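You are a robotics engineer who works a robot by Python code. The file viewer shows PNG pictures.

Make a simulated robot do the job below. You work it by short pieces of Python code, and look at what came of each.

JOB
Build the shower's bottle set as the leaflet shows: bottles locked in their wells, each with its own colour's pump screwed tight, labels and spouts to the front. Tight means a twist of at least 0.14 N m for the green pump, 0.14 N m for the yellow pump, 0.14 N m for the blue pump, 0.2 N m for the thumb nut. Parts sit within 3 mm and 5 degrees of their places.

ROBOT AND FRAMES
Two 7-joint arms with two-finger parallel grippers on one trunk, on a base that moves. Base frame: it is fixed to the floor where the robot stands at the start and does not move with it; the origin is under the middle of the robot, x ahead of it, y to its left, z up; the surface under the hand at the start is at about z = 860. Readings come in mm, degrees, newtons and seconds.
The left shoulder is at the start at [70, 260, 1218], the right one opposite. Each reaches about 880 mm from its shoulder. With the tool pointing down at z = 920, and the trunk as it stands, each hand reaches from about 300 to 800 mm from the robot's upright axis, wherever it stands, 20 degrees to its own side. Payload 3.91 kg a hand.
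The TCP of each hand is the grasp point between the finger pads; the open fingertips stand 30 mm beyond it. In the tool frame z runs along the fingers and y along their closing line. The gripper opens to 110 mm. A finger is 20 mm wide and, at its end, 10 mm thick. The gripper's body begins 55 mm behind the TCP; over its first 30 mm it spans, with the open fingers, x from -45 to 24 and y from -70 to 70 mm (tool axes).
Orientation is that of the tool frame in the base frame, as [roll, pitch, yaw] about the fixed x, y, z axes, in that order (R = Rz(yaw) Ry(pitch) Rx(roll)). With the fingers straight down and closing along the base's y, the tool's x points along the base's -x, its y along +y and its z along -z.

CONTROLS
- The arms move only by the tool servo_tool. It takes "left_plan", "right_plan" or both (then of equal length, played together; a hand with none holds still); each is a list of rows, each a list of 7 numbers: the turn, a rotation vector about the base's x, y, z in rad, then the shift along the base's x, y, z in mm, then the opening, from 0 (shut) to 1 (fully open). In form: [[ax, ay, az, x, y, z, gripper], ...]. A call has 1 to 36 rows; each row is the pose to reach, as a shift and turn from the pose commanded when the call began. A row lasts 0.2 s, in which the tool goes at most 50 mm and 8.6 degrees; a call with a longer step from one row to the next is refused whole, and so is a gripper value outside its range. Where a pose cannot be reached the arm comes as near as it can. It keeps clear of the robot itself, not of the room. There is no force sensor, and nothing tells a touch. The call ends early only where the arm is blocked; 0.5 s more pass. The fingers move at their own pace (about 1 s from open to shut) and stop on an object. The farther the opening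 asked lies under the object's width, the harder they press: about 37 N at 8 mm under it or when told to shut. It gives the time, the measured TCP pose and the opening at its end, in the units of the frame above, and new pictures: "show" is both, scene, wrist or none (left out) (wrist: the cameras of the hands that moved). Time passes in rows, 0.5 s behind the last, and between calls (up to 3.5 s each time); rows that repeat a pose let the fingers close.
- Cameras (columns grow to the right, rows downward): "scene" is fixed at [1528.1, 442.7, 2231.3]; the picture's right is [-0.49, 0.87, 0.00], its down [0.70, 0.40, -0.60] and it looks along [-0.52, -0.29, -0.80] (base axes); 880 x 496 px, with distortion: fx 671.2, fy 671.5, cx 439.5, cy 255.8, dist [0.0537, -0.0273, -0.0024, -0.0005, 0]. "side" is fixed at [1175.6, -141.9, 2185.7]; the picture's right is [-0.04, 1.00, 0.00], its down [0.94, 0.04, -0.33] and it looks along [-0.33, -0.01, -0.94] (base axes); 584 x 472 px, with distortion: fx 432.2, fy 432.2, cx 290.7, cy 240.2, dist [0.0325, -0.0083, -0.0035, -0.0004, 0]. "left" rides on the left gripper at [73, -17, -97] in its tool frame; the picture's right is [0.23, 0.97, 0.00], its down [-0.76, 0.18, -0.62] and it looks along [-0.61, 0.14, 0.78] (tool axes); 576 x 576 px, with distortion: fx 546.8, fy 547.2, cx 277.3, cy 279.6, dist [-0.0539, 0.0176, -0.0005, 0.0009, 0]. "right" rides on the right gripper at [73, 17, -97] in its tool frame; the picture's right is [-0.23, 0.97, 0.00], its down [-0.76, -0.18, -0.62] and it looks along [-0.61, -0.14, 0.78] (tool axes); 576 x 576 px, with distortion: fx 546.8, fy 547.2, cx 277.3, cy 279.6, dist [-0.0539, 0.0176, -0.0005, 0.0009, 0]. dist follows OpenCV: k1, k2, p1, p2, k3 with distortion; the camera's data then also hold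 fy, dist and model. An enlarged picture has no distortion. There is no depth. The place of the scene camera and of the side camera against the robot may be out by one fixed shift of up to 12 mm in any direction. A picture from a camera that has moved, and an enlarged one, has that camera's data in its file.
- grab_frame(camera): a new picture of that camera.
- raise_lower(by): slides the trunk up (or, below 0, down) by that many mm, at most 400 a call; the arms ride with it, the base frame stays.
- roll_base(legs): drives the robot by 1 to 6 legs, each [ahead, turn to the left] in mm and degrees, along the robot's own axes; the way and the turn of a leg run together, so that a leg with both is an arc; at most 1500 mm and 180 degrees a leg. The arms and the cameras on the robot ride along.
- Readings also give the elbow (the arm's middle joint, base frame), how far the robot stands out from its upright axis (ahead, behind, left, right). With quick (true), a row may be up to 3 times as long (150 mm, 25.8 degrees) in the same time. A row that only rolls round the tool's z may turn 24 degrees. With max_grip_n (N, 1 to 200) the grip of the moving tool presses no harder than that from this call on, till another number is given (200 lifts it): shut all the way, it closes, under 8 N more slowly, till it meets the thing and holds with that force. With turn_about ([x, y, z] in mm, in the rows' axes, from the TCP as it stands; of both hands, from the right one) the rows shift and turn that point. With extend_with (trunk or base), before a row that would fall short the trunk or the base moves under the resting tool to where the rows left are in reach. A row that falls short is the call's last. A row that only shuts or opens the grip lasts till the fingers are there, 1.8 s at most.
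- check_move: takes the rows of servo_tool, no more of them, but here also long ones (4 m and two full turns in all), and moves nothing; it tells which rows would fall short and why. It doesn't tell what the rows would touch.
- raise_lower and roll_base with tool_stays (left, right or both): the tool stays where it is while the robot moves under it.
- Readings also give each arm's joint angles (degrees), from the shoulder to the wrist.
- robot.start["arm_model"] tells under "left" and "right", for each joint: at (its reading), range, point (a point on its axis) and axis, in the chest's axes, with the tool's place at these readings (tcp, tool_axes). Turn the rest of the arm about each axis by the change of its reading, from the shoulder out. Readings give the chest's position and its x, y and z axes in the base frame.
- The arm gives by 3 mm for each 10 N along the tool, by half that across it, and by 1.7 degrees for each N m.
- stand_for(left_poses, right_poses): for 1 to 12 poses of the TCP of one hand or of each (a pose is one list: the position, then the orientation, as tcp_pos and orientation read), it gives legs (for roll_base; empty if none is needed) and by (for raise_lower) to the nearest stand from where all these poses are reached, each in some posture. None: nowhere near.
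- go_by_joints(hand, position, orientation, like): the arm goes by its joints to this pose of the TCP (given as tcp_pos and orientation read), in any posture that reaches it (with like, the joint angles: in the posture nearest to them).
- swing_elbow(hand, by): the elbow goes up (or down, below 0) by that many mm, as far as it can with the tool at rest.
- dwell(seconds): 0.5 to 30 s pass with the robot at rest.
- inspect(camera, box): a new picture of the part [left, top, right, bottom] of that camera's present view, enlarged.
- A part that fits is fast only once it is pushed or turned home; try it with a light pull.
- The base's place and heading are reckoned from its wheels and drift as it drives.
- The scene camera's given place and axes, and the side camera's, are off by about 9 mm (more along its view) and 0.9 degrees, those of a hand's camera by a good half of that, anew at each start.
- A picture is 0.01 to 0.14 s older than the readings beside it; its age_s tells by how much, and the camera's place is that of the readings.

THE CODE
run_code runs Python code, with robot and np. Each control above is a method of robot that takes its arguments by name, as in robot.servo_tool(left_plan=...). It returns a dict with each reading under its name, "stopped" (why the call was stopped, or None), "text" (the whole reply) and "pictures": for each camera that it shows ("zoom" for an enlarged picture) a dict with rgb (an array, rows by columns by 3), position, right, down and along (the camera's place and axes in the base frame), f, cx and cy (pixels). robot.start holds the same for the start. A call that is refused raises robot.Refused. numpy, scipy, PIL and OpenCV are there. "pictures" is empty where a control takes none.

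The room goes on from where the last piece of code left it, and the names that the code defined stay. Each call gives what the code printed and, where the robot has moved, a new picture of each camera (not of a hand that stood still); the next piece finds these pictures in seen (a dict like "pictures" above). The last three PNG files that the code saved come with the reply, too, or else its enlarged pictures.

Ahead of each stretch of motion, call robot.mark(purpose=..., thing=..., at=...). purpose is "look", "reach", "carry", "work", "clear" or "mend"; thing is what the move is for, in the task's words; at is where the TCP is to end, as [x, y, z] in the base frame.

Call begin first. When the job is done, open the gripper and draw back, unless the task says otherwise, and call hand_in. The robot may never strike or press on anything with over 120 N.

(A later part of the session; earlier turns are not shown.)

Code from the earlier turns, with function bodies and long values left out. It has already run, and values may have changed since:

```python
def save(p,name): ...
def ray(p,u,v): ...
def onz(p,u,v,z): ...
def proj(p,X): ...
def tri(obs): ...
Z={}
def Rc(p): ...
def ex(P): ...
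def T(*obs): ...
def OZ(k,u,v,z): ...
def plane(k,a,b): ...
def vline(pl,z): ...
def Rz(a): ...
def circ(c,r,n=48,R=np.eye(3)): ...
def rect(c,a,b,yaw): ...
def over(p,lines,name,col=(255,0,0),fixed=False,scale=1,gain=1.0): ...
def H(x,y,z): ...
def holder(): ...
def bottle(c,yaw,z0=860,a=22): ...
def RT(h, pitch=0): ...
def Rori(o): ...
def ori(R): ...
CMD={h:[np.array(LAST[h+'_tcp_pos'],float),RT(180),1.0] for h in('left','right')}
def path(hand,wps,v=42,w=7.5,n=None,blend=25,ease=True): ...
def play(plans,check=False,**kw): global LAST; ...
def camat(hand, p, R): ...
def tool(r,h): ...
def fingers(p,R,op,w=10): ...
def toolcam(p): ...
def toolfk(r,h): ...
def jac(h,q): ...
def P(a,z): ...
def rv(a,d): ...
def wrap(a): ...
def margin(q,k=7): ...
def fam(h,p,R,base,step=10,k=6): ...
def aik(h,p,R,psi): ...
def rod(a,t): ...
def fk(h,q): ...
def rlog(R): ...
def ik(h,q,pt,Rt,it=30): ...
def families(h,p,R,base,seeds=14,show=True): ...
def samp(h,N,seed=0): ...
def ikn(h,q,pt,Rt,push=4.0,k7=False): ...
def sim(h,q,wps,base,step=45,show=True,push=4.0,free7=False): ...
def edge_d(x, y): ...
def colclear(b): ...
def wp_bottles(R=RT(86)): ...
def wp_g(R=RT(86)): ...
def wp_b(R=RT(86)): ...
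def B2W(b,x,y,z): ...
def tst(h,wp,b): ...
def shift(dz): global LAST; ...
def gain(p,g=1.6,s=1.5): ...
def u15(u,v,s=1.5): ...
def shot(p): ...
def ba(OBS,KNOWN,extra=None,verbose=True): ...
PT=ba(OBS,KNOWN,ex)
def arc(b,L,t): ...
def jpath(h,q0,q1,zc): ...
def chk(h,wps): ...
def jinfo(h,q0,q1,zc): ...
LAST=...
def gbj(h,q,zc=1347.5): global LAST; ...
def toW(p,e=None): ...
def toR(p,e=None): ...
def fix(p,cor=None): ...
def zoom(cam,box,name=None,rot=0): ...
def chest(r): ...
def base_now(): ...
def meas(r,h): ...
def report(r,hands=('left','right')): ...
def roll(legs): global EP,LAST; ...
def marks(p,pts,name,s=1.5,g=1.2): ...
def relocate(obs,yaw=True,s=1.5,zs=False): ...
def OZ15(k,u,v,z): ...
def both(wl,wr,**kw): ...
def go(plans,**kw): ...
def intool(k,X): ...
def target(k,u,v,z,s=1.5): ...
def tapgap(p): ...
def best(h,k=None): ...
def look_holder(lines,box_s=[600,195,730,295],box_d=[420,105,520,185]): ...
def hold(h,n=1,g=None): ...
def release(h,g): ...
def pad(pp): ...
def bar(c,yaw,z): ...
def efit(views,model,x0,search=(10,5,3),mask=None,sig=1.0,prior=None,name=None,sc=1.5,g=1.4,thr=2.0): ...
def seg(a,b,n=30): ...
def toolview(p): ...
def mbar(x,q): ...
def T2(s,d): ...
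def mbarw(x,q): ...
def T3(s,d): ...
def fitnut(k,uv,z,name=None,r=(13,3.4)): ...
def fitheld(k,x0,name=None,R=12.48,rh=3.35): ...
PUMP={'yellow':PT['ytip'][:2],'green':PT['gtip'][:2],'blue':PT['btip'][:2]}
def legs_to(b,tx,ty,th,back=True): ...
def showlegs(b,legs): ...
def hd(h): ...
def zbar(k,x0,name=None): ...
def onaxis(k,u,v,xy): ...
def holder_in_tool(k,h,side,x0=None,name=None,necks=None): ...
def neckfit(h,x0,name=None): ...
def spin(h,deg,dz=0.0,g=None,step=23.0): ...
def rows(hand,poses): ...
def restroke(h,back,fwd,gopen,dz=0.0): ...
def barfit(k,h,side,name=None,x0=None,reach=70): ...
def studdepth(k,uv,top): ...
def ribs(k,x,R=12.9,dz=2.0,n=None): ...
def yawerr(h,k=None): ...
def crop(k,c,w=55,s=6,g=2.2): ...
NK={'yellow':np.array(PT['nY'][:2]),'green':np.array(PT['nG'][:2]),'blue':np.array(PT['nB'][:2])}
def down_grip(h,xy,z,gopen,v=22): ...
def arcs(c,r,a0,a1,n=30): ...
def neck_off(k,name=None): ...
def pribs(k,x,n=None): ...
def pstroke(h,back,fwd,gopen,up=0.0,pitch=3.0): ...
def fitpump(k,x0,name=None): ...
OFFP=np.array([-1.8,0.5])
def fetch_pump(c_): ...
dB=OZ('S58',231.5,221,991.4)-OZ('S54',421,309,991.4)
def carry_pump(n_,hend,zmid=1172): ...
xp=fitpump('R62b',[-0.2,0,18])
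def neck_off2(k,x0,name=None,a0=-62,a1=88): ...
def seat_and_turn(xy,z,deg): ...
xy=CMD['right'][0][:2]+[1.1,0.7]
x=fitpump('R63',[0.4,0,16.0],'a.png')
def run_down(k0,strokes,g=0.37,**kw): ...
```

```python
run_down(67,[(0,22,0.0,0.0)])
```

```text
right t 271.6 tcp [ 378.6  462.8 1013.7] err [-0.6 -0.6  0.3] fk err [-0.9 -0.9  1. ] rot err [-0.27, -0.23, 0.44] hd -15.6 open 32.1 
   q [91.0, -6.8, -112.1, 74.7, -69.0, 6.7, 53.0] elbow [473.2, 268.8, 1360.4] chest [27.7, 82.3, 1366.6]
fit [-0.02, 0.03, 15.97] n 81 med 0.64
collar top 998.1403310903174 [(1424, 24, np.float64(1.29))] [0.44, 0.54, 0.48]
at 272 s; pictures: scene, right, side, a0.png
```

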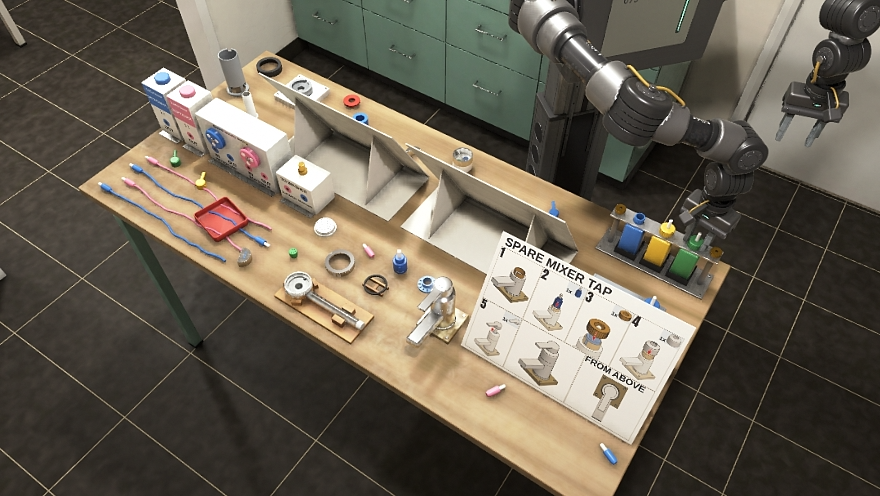

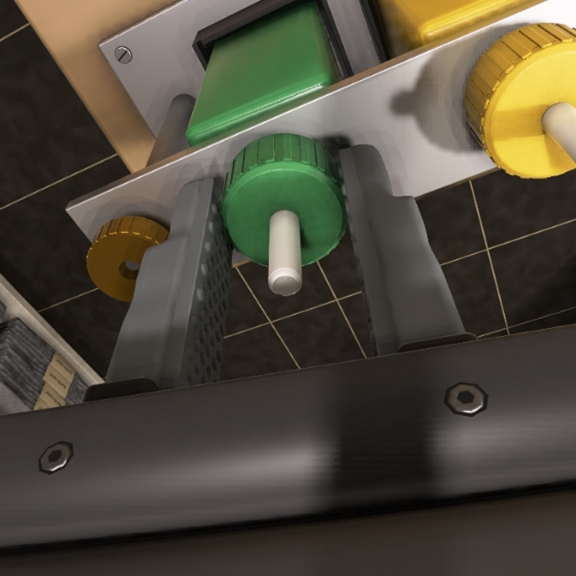

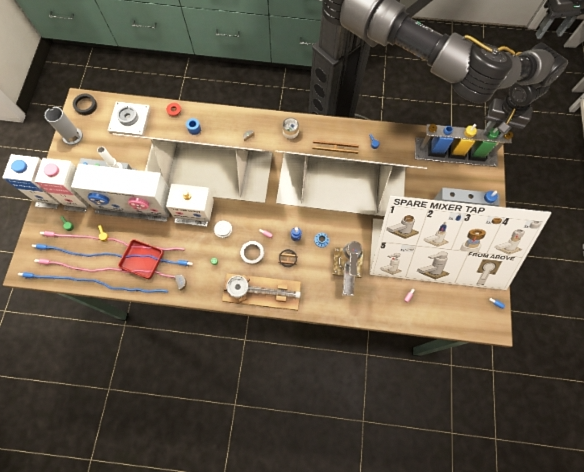

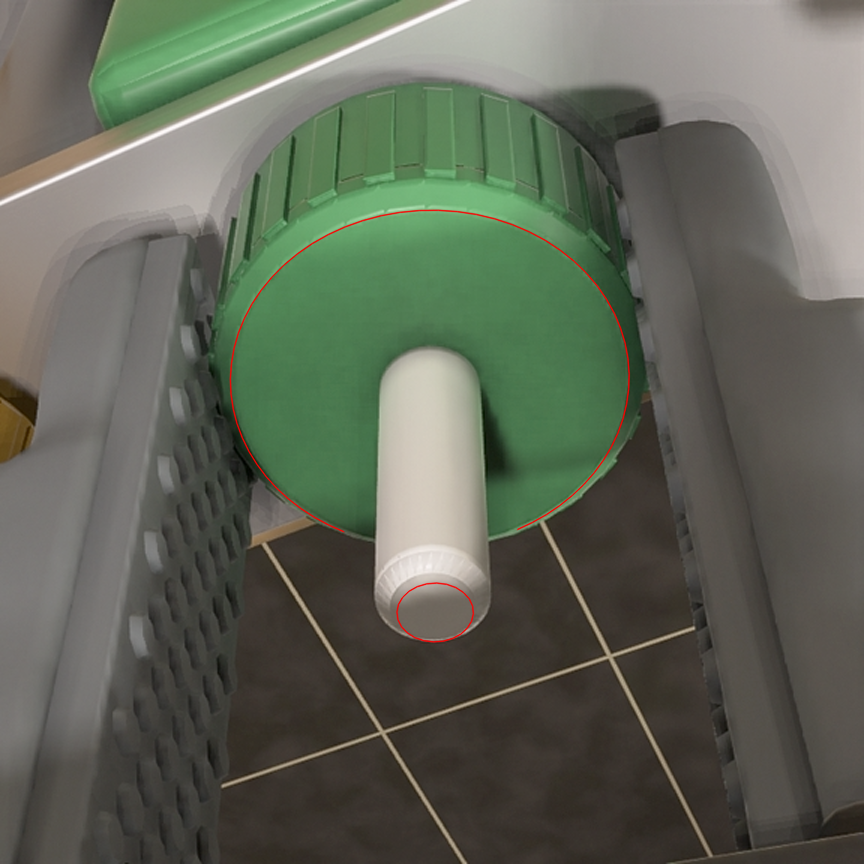

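```python
def fetch_pump(c_,g0=0.37):
    h='right';c=[CMD[h][0].copy(),CMD[h][1].copy(),CMD[h][2]];h0=hd(h)
    p_=PUMP[c_]+OFFP;s=c[0][:2]
    rl=release(h,g0)
    dh=(86-h0)%360
    wp=[(P(s,1066),RT(h0+0.16*dh),g0),(P(s*0.6+p_*0.4,1092),RT(h0+0.52*dh),0.43),(P(s*0.15+p_*0.85,1090),RT(h0+0.9*dh),0.45),(P(p_,1070),RT(86),0.45),(P(p_,1020),RT(86),0.42)]
    pr=rl+path(h,wp,v=28,w=7.8,blend=14)
    CMD[h]=c
    return pr+[(pr[-1][0],pr[-1][1],0.0)]
OFFP=np.array([-1.5,0.6])
pr=fetch_pump('blue')
for p in pr: print(np.round(p[0]),round(np.degrees(np.arctan2(p[1][1,0],p[1][0,0]))),end=' | ')
robot.mark(purpose='reach',thing='blue pump',at=[603,433,1020])
r=go({'right':pr},max_grip_n=16)
Z['R68']=zoom('right',[160,110,410,360])
x=fitpump('R68',[0.2,0,17.4],'a.png')
```

```text
[ 379.  463. 1013.] -16 | [ 379.  463. 1022.] -13 | [ 379.  463. 1044.] -7 | [ 383.  463. 1064.] 1 | [ 399.  461. 1072.] 8 | [ 417.  458. 1077.] 16 | [ 436.  456. 1082.] 24 | [ 454.  453. 1088.] 31 | [ 473.  451. 1092.] 39 | [ 492.  448. 1092.] 46 | [ 512.  445. 1091.] 54 | [ 531.  443. 1091.] 61 | [ 551.  440. 1090.] 69 | [ 571.  437. 1088.] 76 | [ 593.  434. 1075.] 83 | [ 603.  433. 1054.] 86 | [ 603.  433. 1029.] 86 | [ 603.  433. 1020.] 86 | [ 603.  433. 1020.] 86 | right t 277.0 tcp [ 603.8  432.4 1020.5] err [ 0.9 -0.3  0.5] fk err [ 0.6 -0.5 -0.7] rot err [0.1, -0.01, 0.24] hd 86.2 open 32.2 
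   q [94.8, 4.0, -128.9, 54.0, -59.7, 25.6, -75.8] elbow [531.1, 222.5, 1374.2] chest [28.3, 83.5, 1358.7]
fit [0.68, 0.08, 16.68] n 80 med 0.37
at 277 s; pictures: scene, right, side, a.png
```

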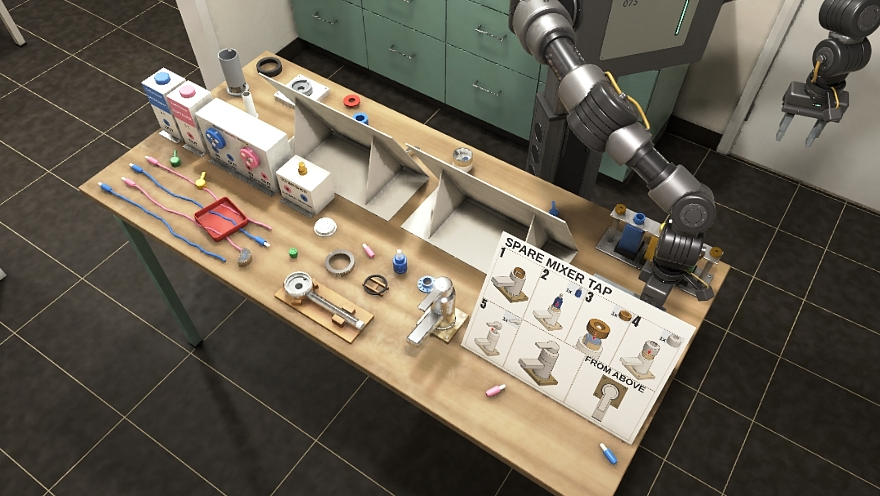

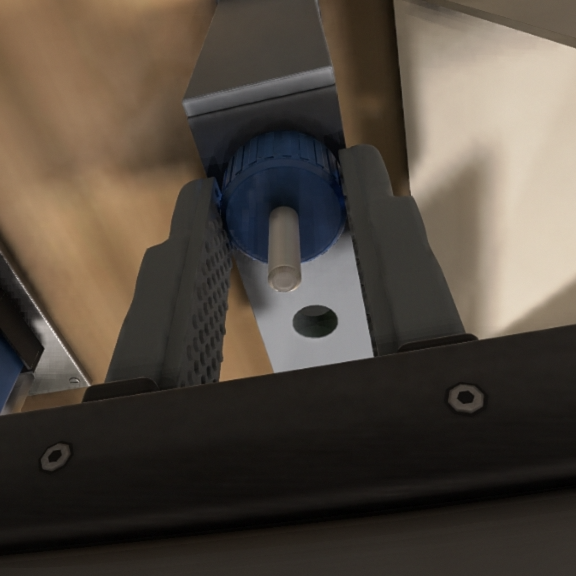

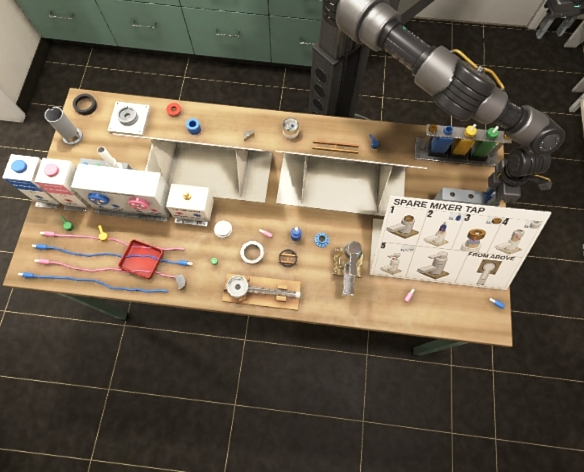

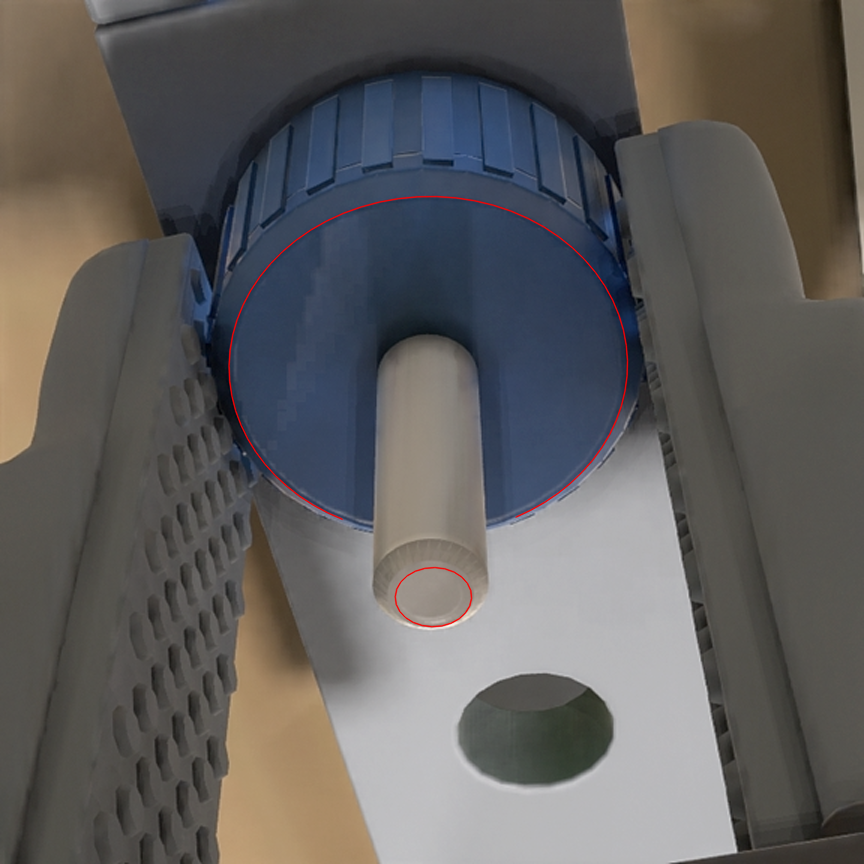

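```python
nB=np.array([374.2,394.6])+0.5*(dB[:2]+NK['blue']-NK['yellow']);print(nB)
pr=carry_pump(nB,227)
robot.mark(purpose='carry',thing='blue pump',at=[369,327,1018])
r=go({'right':pr})
Z['R69']=zoom('right',[200,50,360,210])
xn=neck_off2('R69',[-0.8,-0.3],'a.png')
Z['R69b']=zoom('right',[160,110,410,360]);xp=fitpump('R69b',[0.5,0,17])
Z['S69']=zoom('scene',[595,175,685,245],'b.png')
```

```text
[369.2 327. ]
right t 282.0 tcp [ 368.2  328.1 1064.5] err [-1.   1.1  0.5] fk err [ 2.2  0.9 -0.5] rot err [-0.5, 0.2, -0.26] hd -133.3 open 32.1 
   q [109.1, 3.8, -123.6, 116.8, -53.2, 4.0, -163.3] elbow [518.5, 214.7, 1467.9] chest [30.3, 83.7, 1359.9]
fit [-1.0, -0.91] n 40 med 0.65
zt 71.58772369798146
fit [0.54, 0.03, 16.98] n 77 med 0.41
at 282 s; pictures: scene, right, side, a.png, b.png
```

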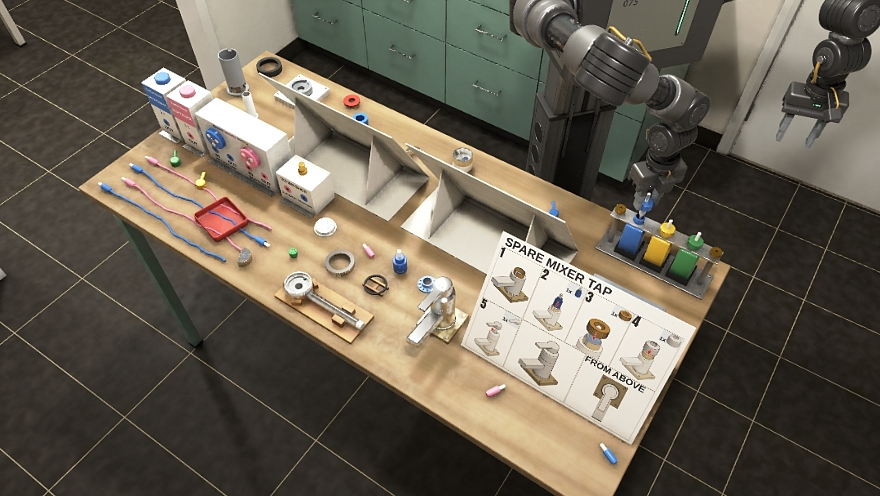

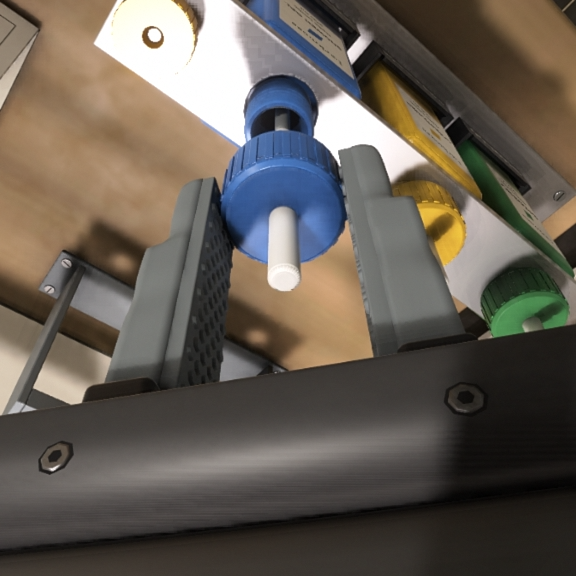

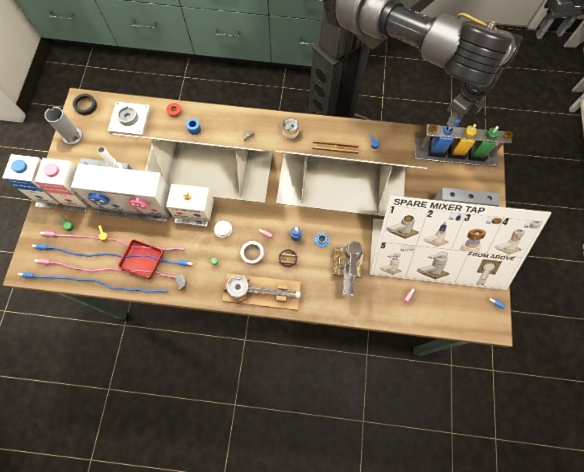

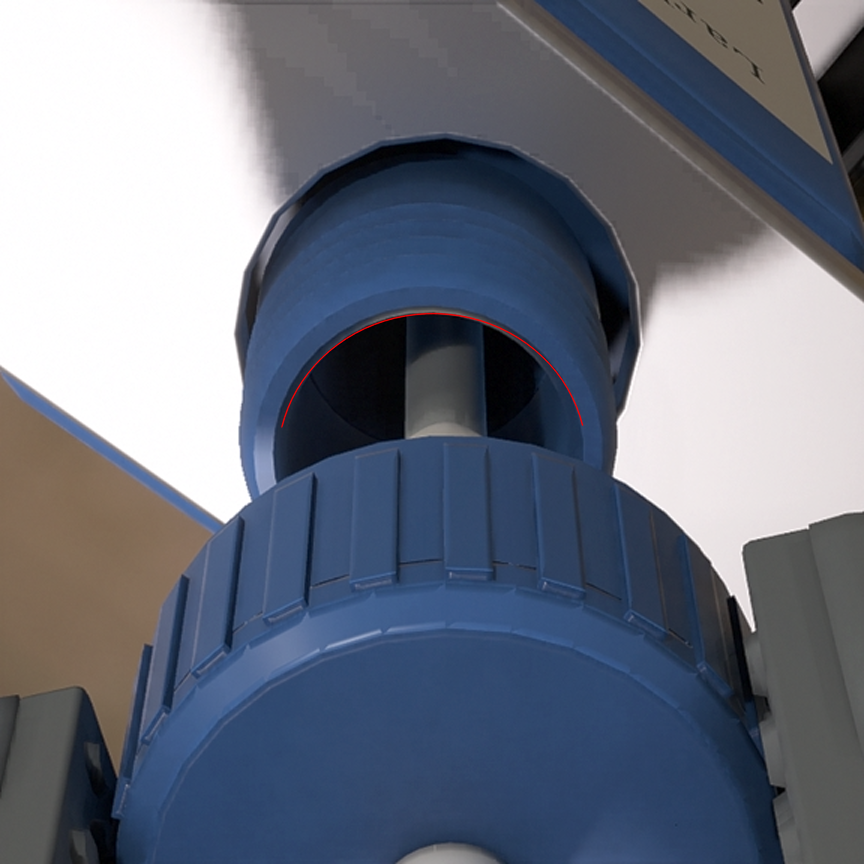

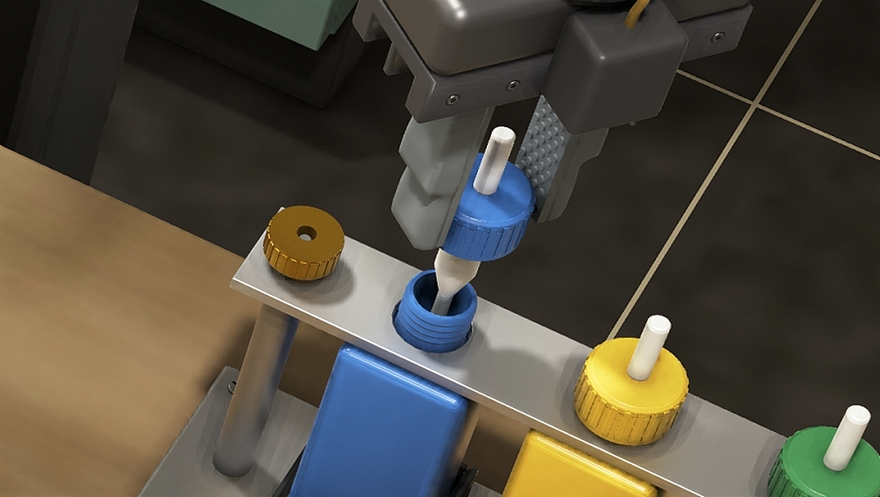

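```python
xy=CMD['right'][0][:2]+[0.7,-0.3]
robot.mark(purpose='work',thing='blue pump',at=[370,327,1016])
r=go({'right':seat_and_turn(xy,1019.2,322)})
Z['R70']=zoom('right',[160,110,410,360])
x=fitpump('R70',[0.3,0,14.5],'a.png');print('collar top',best('right','R70')[2]-x[2],pribs('R70',x,24),pribs('R69b',xp,24))
```

```text
right t 286.7 tcp [ 369.8  326.  1018.9] err [-0.1 -0.7  1.3] fk err [0.4 0.6 1.5] rot err [-0.07, 0.31, -0.16] hd -95.2 open 32.2 
   q [91.1, 9.0, -109.3, 112.1, -71.5, -5.9, 152.1] elbow [548.1, 203.7, 1357.7] chest [28.3, 83.7, 1364.5]
fit [0.51, 0.1, 15.22] n 75 med 0.43
collar top 1003.5612130890382 [(1984, 24, np.float64(2.59))] [(3133, 24, np.float64(1.91))]
at 287 s; pictures: scene, right, side, a.png
```

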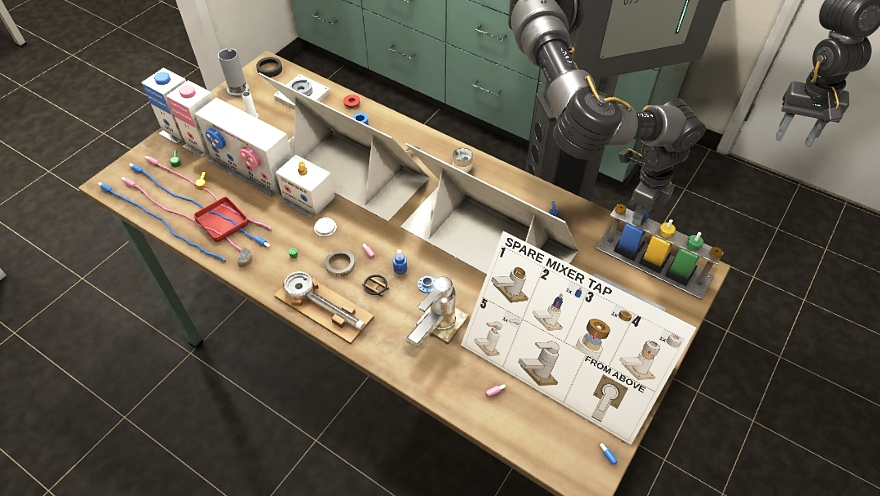

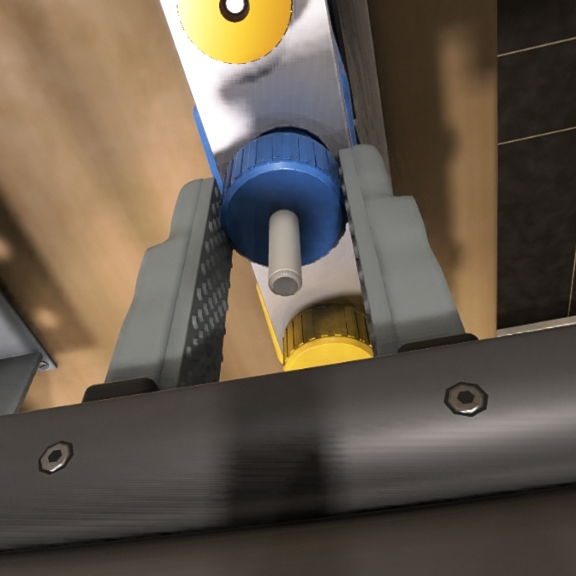

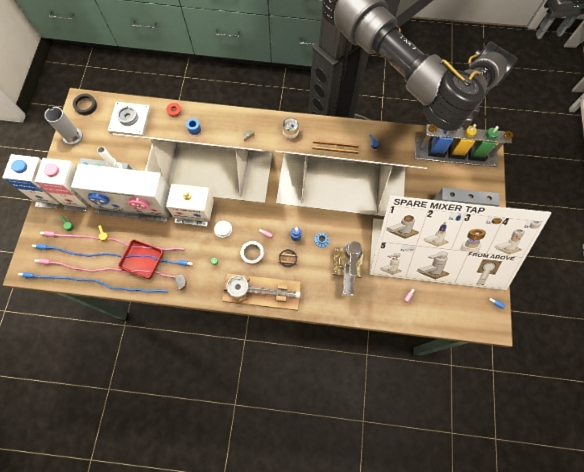

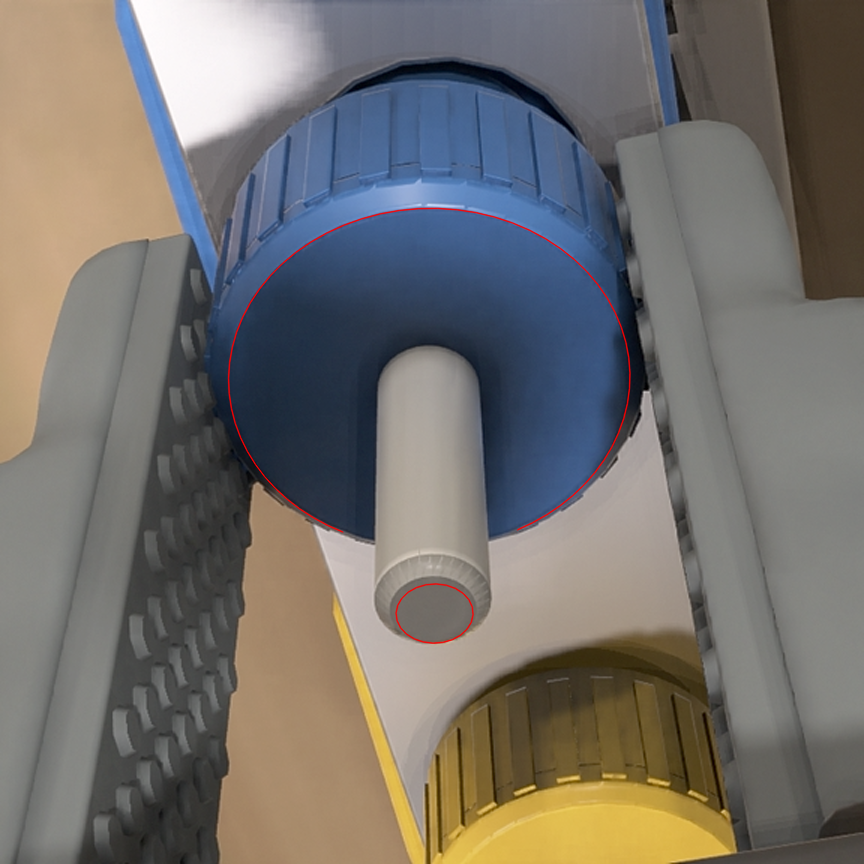

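```python
run_down(71,[(315,315,1.0,3.0),(315,315,1.2,3.0)])
run_down(73,[(300,188,0.0,2.4)],max_grip_n=18)
```

```text
right t 295.6 tcp [ 369.7  327.8 1015. ] err [-0.2  1.1 -1. ] fk err [ 0.3 -0.2 -1.1] rot err [-0.17, 0.42, 0.24] hd -94.8 open 32.1 
   q [84.6, 10.4, -101.7, 110.5, -79.7, -9.1, 149.6] elbow [554.4, 193.8, 1327.9] chest [28.3, 83.4, 1368.3]
fit [1.29, 0.03, 14.64] n 74 med 0.52
collar top 1000.7462968579568 [(2574, 24, np.float64(1.98))] [0.24, 0.17, 0.25]
right t 303.8 tcp [ 368.   326.6 1015.6] err [-1.9 -0.1  1. ] fk err [-0.4 -1.   0.1] rot err [-0.17, 0.32, 0.14] hd -94.9 open 32.1 
   q [83.7, 10.5, -100.4, 110.6, -81.2, -9.6, 149.7] elbow [554.1, 191.5, 1319.4] chest [28.2, 83.3, 1367.8]
fit [0.68, 0.09, 17.4] n 73 med 0.58
collar top 997.6819934986758 [(2269, 24, np.float64(2.62))] [0.14, 0.2, 0.11]
right t 311.1 tcp [ 368.4  326.1 1014.4] err [-1.5 -0.6  1.1] fk err [ 0.9 -0.4  1.5] rot err [0.37, -0.2, 0.14] hd 17.1 open 32.1 
   q [91.1, 8.0, -112.9, 111.5, -68.3, -7.5, 39.7] elbow [545.1, 205.0, 1370.5] chest [29.0, 83.9, 1375.4]
fit [-0.05, 0.01, 17.32] n 71 med 0.42
collar top 997.2162683835252 [(2089, 24, np.float64(-0.06))] [0.14, 0.21, 0.17]
at 311 s; pictures: scene, right, side, a1.png, a0.png
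```

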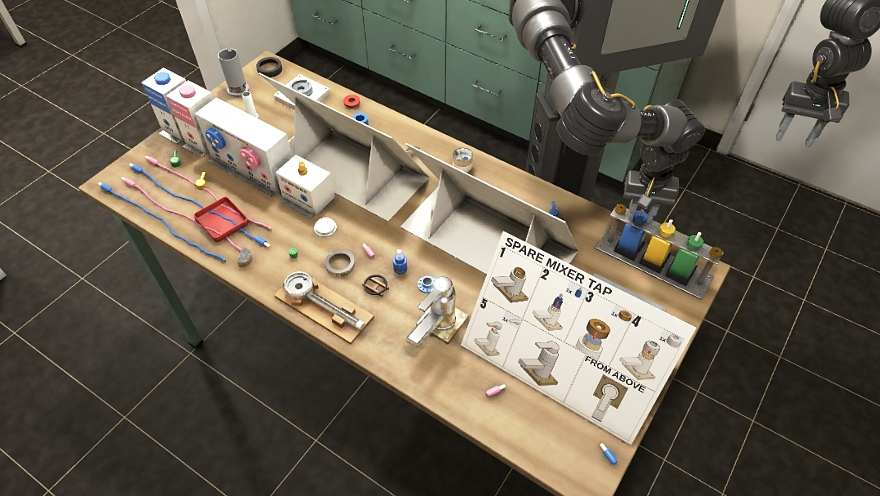

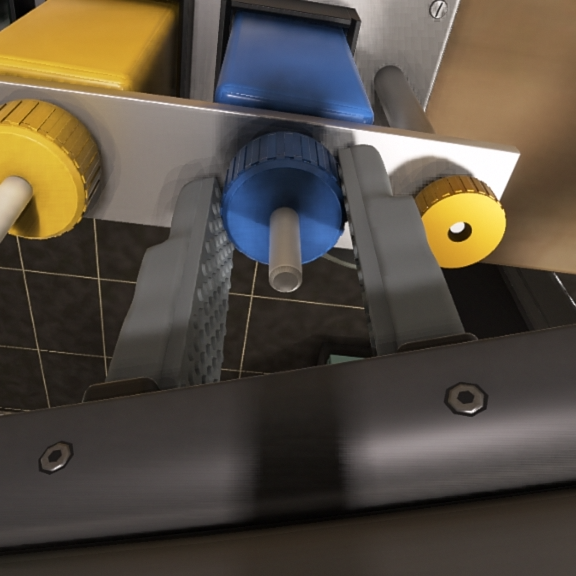

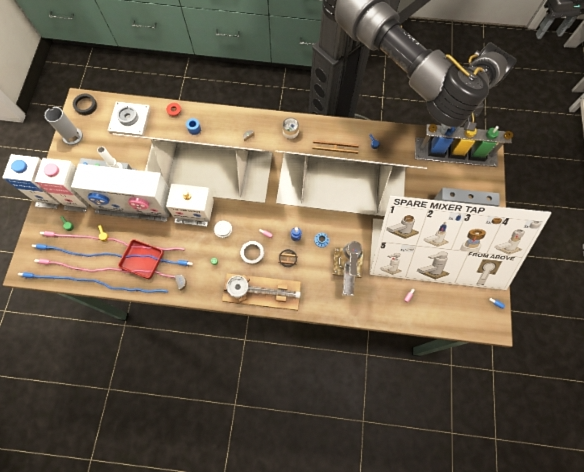

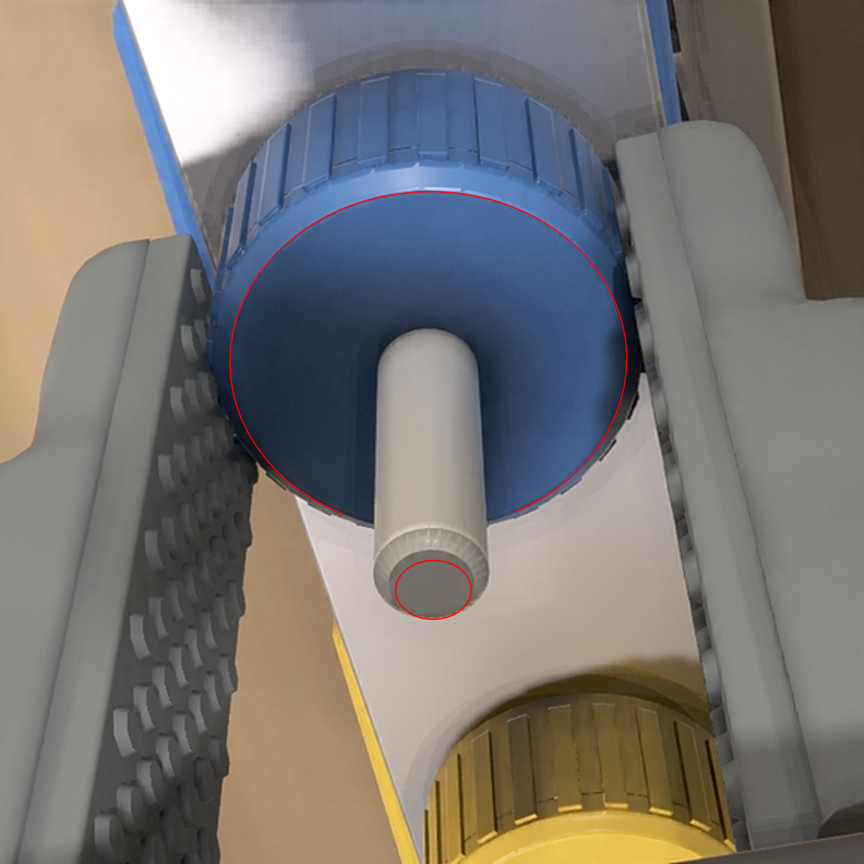

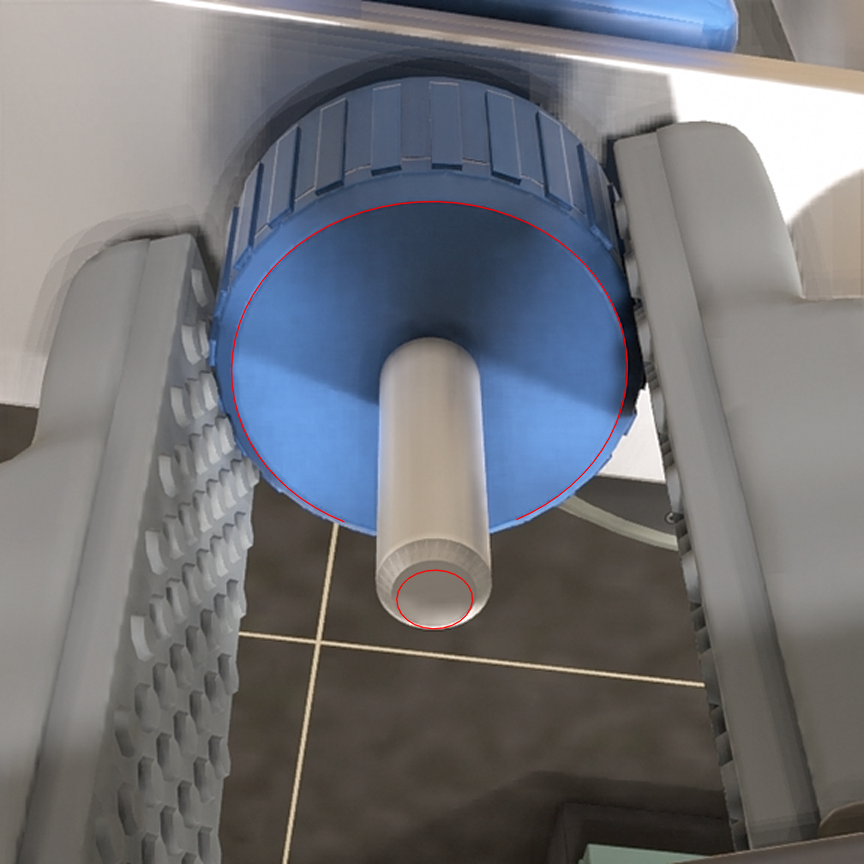

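```python
run_down(74,[(0,9,0.0,0.0)])
```

```text
right t 311.8 tcp [ 368.7  326.4 1015.7] err [-1.2 -0.3  2.4] fk err [-0.  -0.4  1.2] rot err [0.14, -0.28, 0.84] hd 8.8 open 31.9 
   q [90.5, 8.1, -112.1, 111.3, -69.2, -7.6, 47.9] elbow [545.5, 203.9, 1366.9] chest [28.6, 83.7, 1375.4]
fit [1.0, -0.11, 16.96] n 82 med 0.46
collar top 997.5421305663895 [(2252, 24, np.float64(7.34))] [0.84, 0.85, 1.0]
at 312 s; pictures: scene, right, side, a0.png
```

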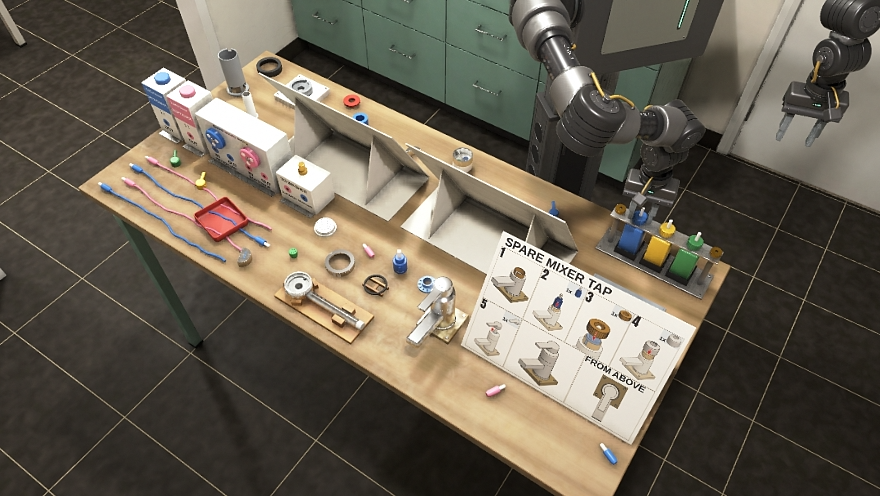

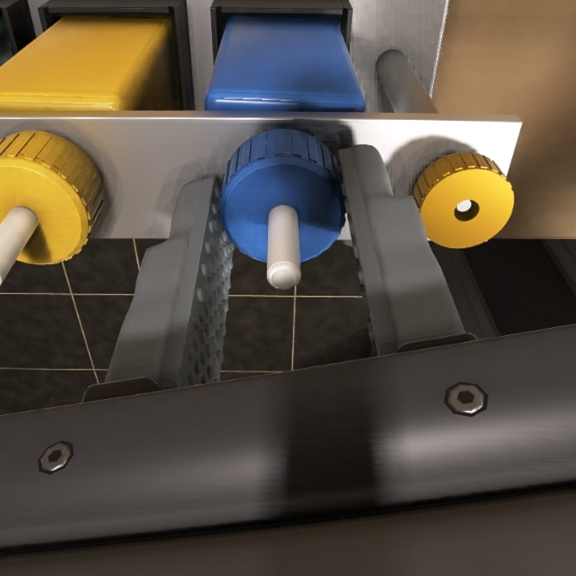

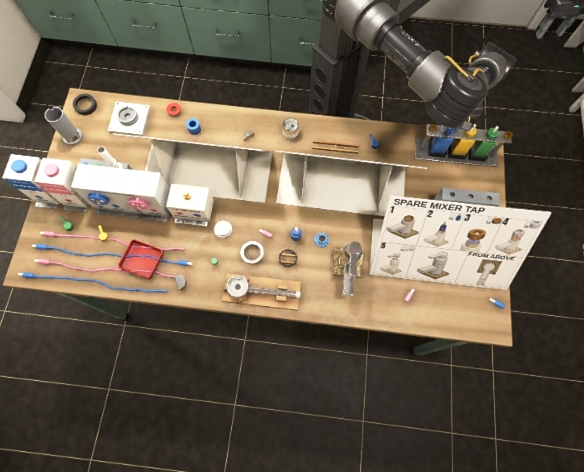

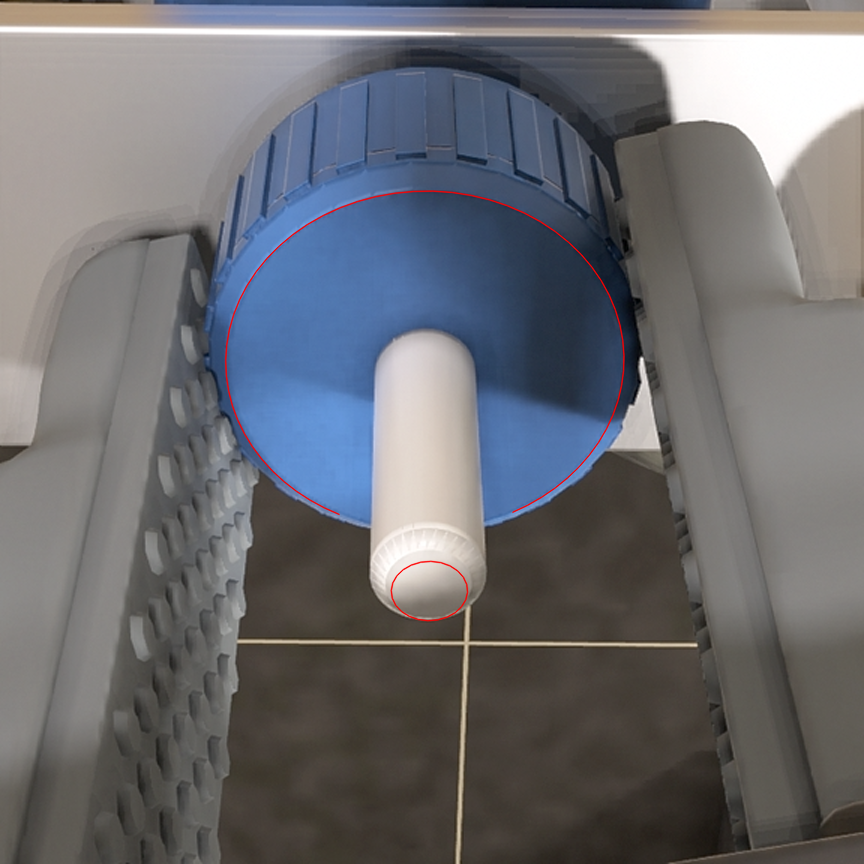

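```python
Z['S75']=zoom('scene',[525,190,585,230],'a.png')
Z['D75']=zoom('side',[350,122,400,162],'b.png')
b=base_now();q0=np.array(LAST['right_joint angles']);print(b)
sp=np.array(PT['spb'][:2])
wp=[(P(CMD['right'][0][:2],1065),RT(12)),(P((360,200),1050),RT(22)),(P(sp,945),RT(30)),(P(sp,893),RT(30)),(P(sp,960),RT(28)),(P((365,220),1075),RT(10)),(P(nB,1075),RT(-4)),(P(nB,1035),RT(-4))]
q,w,o=sim('right',q0,wp,b)
print(chk('right',[(p,R,0.4) for p,R in wp]))
```

```text
(np.float64(26.142640581774533), np.float64(82.64431525271716), np.float64(45.00376134287688), np.float64(1375.4))
[ 369.9  326.7 1065. ] 12 q [  99.    8. -113.  116.  -67.   -1.   49.] elbow [ 542.  197. 1425.] err 0.1 margin 16
[ 360.  200. 1050.] 22 q [ 100.   13. -121.  141.  -64.  -15.   54.] elbow [ 566.  167. 1423.] err 0.1 margin 3
[361.4 114.9 945. ] 30 q [  80.   21. -132.  139.  -64.  -40.   38.] elbow [ 588.  119. 1294.] err 0.1 margin 2
[361.4 114.9 893. ] 30 q [  71.   25. -129.  130.  -61.  -42.   25.] elbow [ 588.   84. 1243.] err 0.1 margin 9
[361.4 114.9 960. ] 28 q [  81.   21. -130.  142.  -67.  -38.   43.] elbow [ 589.  122. 1302.] err 0.1 margin 2
[ 365.  220. 1075.] 10 q [ 105.   13. -121.  139.  -60.   -9.   64.] elbow [ 559.  166. 1460.] err 0.1 margin 1
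[ 369.2  327.  1075. ] -4 q [ 105.    6. -118.  117.  -60.    2.   67.] elbow [ 530.  202. 1459.] err 0.0 margin 12
[ 369.2  327.  1035. ] -4 q [ 100.    5. -121.  114.  -58.   -2.   64.] elbow [ 530.  210. 1426.] err 0.0 margin 26
every row is in reach
at 312 s; pictures: scene, side, a.png, b.png
```

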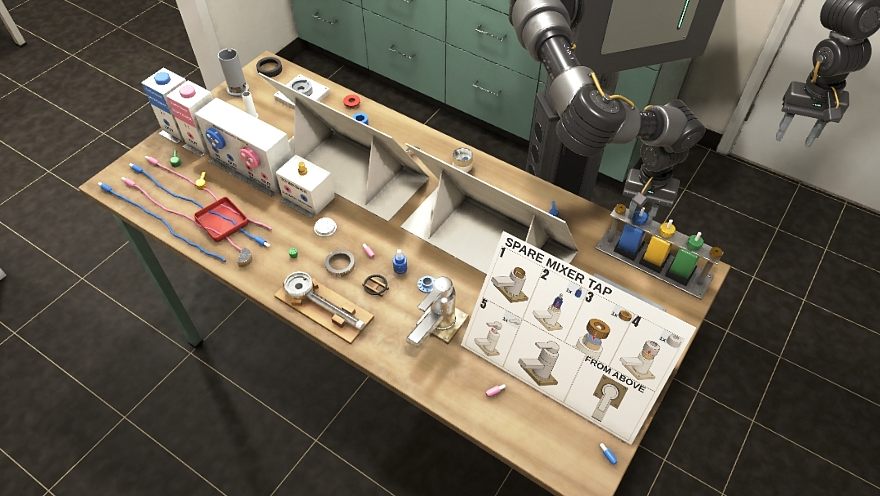

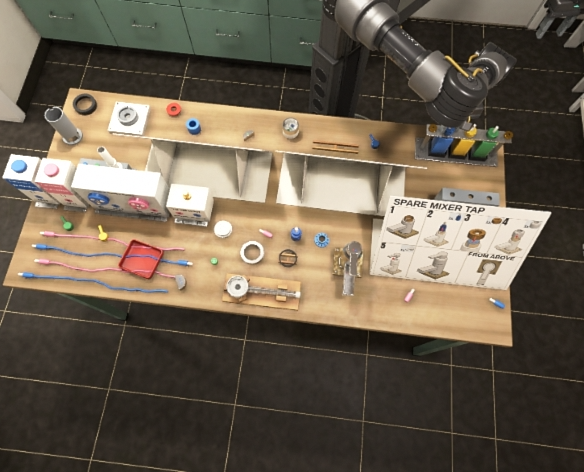

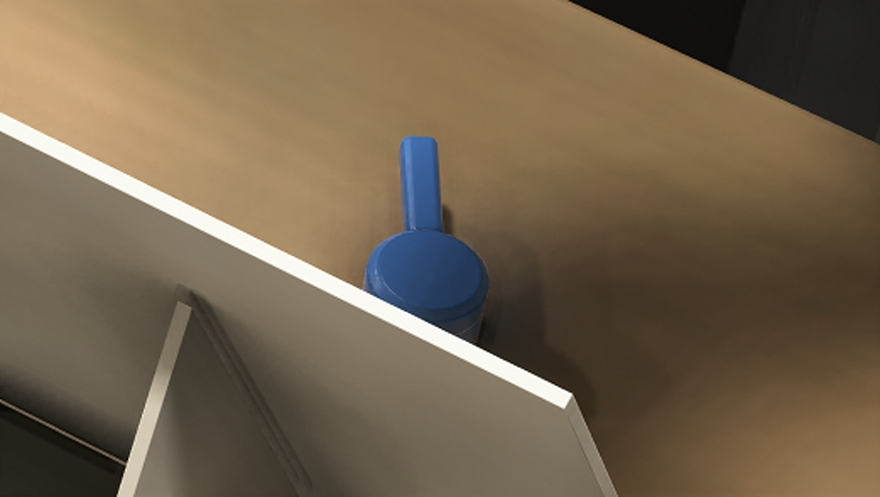

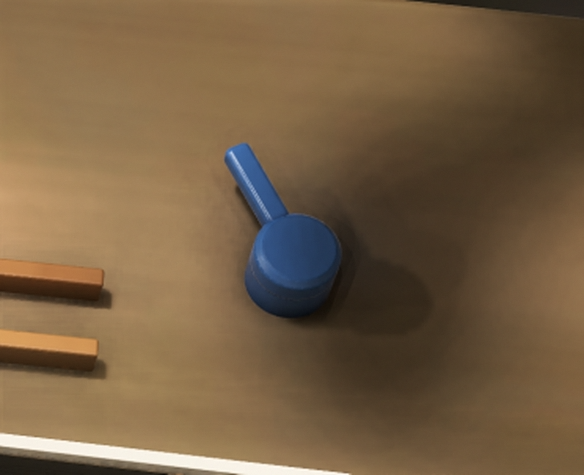

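```python
a,e=T(('S75',428,269),('D75',298,249));t_,e2=T(('S75',419,138),('D75',236,148));print(a,e,t_,e2,np.degrees(np.arctan2(*(t_-a)[1::-1])))
for k,(u,v),(u2,v2) in[('S75',(428,269),(419,138)),('D75',(298,249),(236,148))]:
    A=OZ(k,u,v,875.7);B=OZ(k,u2,v2,874.5);print(k,A,B,np.degrees(np.arctan2(*(B-A)[1::-1])))
sp=a[:2]+[-1.5,0.8]
c=[CMD['right'][0].copy(),CMD['right'][1].copy(),CMD['right'][2]]
rl=release('right',0.37)
pr=rl+path('right',[(P(c[0][:2],1068),RT(11),0.37),(P((372,230),1050),RT(20),0.42),(P(sp+[4,25],985),RT(28),0.42),(P(sp,938),RT(30),0.42)],v=30,blend=18)
CMD['right']=c
for p in pr: print(np.round(p[0]),end=' | ')
robot.mark(purpose='reach',thing='blue spout',at=[360,116,893])
r=go({'right':pr})
Z['R76']=zoom('right',[160,60,410,310],'a.png')
```

```text
[360.8 115.  876.4] [0.1, 0.1] [325.6  97.6 874. ] [0.1, 0.1] -153.69597562528747
S75 [360.1 114.8 875.7] [325.9  97.7 874.5] -153.36203842575398
D75 [360.4 115.1 875.7] [326.   97.5 874.5] -152.94685814006792
[ 370.  327. 1013.] | [ 370.  327. 1022.] | [ 370.  327. 1048.] | [ 370.  317. 1064.] | [ 371.  292. 1062.] | [ 371.  265. 1057.] | [ 372.  238. 1051.] | [ 370.  214. 1039.] | [ 368.  192. 1022.] | [ 366.  170. 1006.] | [364. 148. 990.] | [362. 132. 968.] | [360. 120. 946.] | [359. 116. 938.] | right t 315.6 tcp [359.9 115.3 937.1] err [ 0.6 -0.5 -0.9] fk err [ 0.9 -1.  -0.7] rot err [0.01, -0.22, 0.14] hd 30.1 open 45.9 
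   q [76.1, 22.5, -127.7, 138.0, -68.8, -40.2, 37.2] elbow [592.8, 110.3, 1270.7] chest [28.6, 84.3, 1376.4]
at 316 s; pictures: scene, right, side, a.png
```

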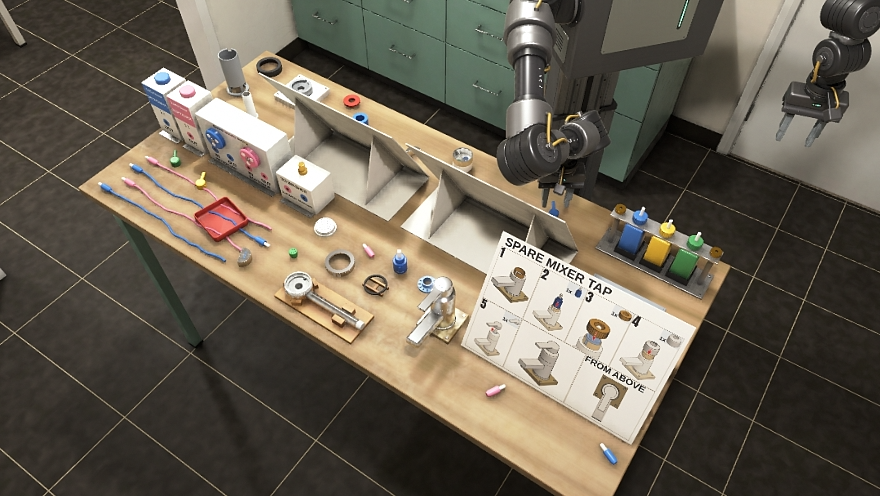

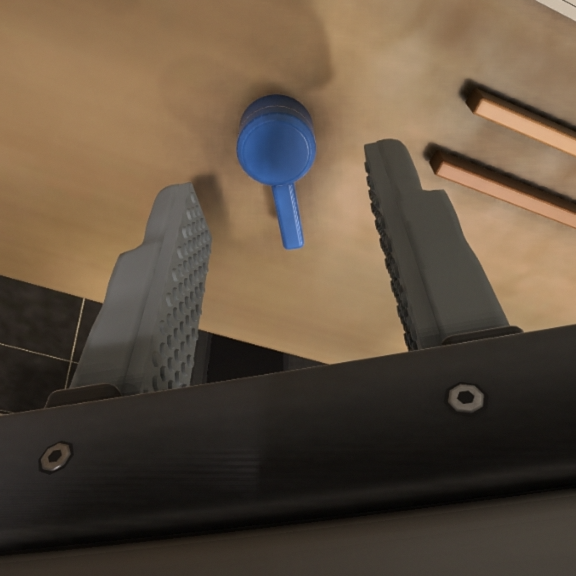

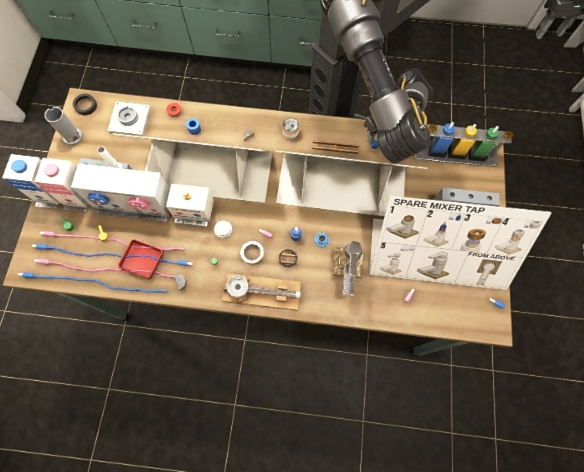

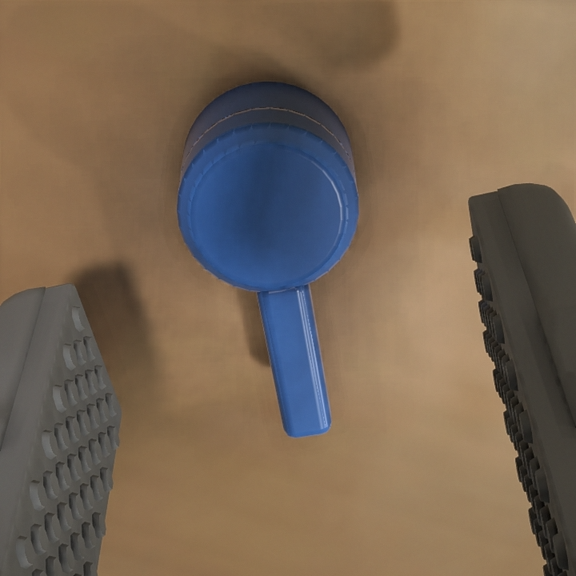

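```python
def spout_model(x,r1=10.5,R=12.5,w=3.9,dzn=2.5):
    c=np.array(x[:3]);d=np.array([np.cos(np.radians(x[3])),np.sin(np.radians(x[3])),0]);n=np.array([-d[1],d[0],0]);t=np.linspace(16,35,16)[:,None]
    return [circ(c,r1,60),c+[0,0,dzn]+t*d+w*n,c+[0,0,dzn]+t*d-w*n]
q=toolview(Z['R76']);zt=best('right','R76')[2]-0.7-876.2;print(zt)
A=onz(q,268,214,zt);B=onz(q,307,432,zt+2);B0=onz(q,285,292,zt+2);print(A,B,B0,np.degrees(np.arctan2(*(B-A)[1::-1])),np.degrees(np.arctan2(*(B-B0)[1::-1])))
print('r',np.linalg.norm(onz(q,178,208,zt+2)-onz(q,359,208,zt+2))/2,np.linalg.norm(onz(q,192,214,zt)-onz(q,346,214,zt))/2,'w',np.linalg.norm(onz(q,283,425,zt+3)-onz(q,331,420,zt+3)))
x=efit([q],lambda x,q:spout_model([x[0],x[1],zt,x[2]],r1=x[3],w=x[4]),[A[0],A[1],183,10.5,3.5],search=(5,3,2),name='a.png',g=1.1)
```

```text
59.71943851625156
[-1.  -2.2 59.7] [-40.5  -5.1  61.7] [-14.8  -2.8  61.7] -175.8635408468176 -175.09431899257234
r 12.851296288430946 10.836488358254954 w 7.806460954857711
fit [-1.68, -2.65, 183.13, 10.81, 3.89] n 90 med 0.31
at 316 s; pictures: a.png
```

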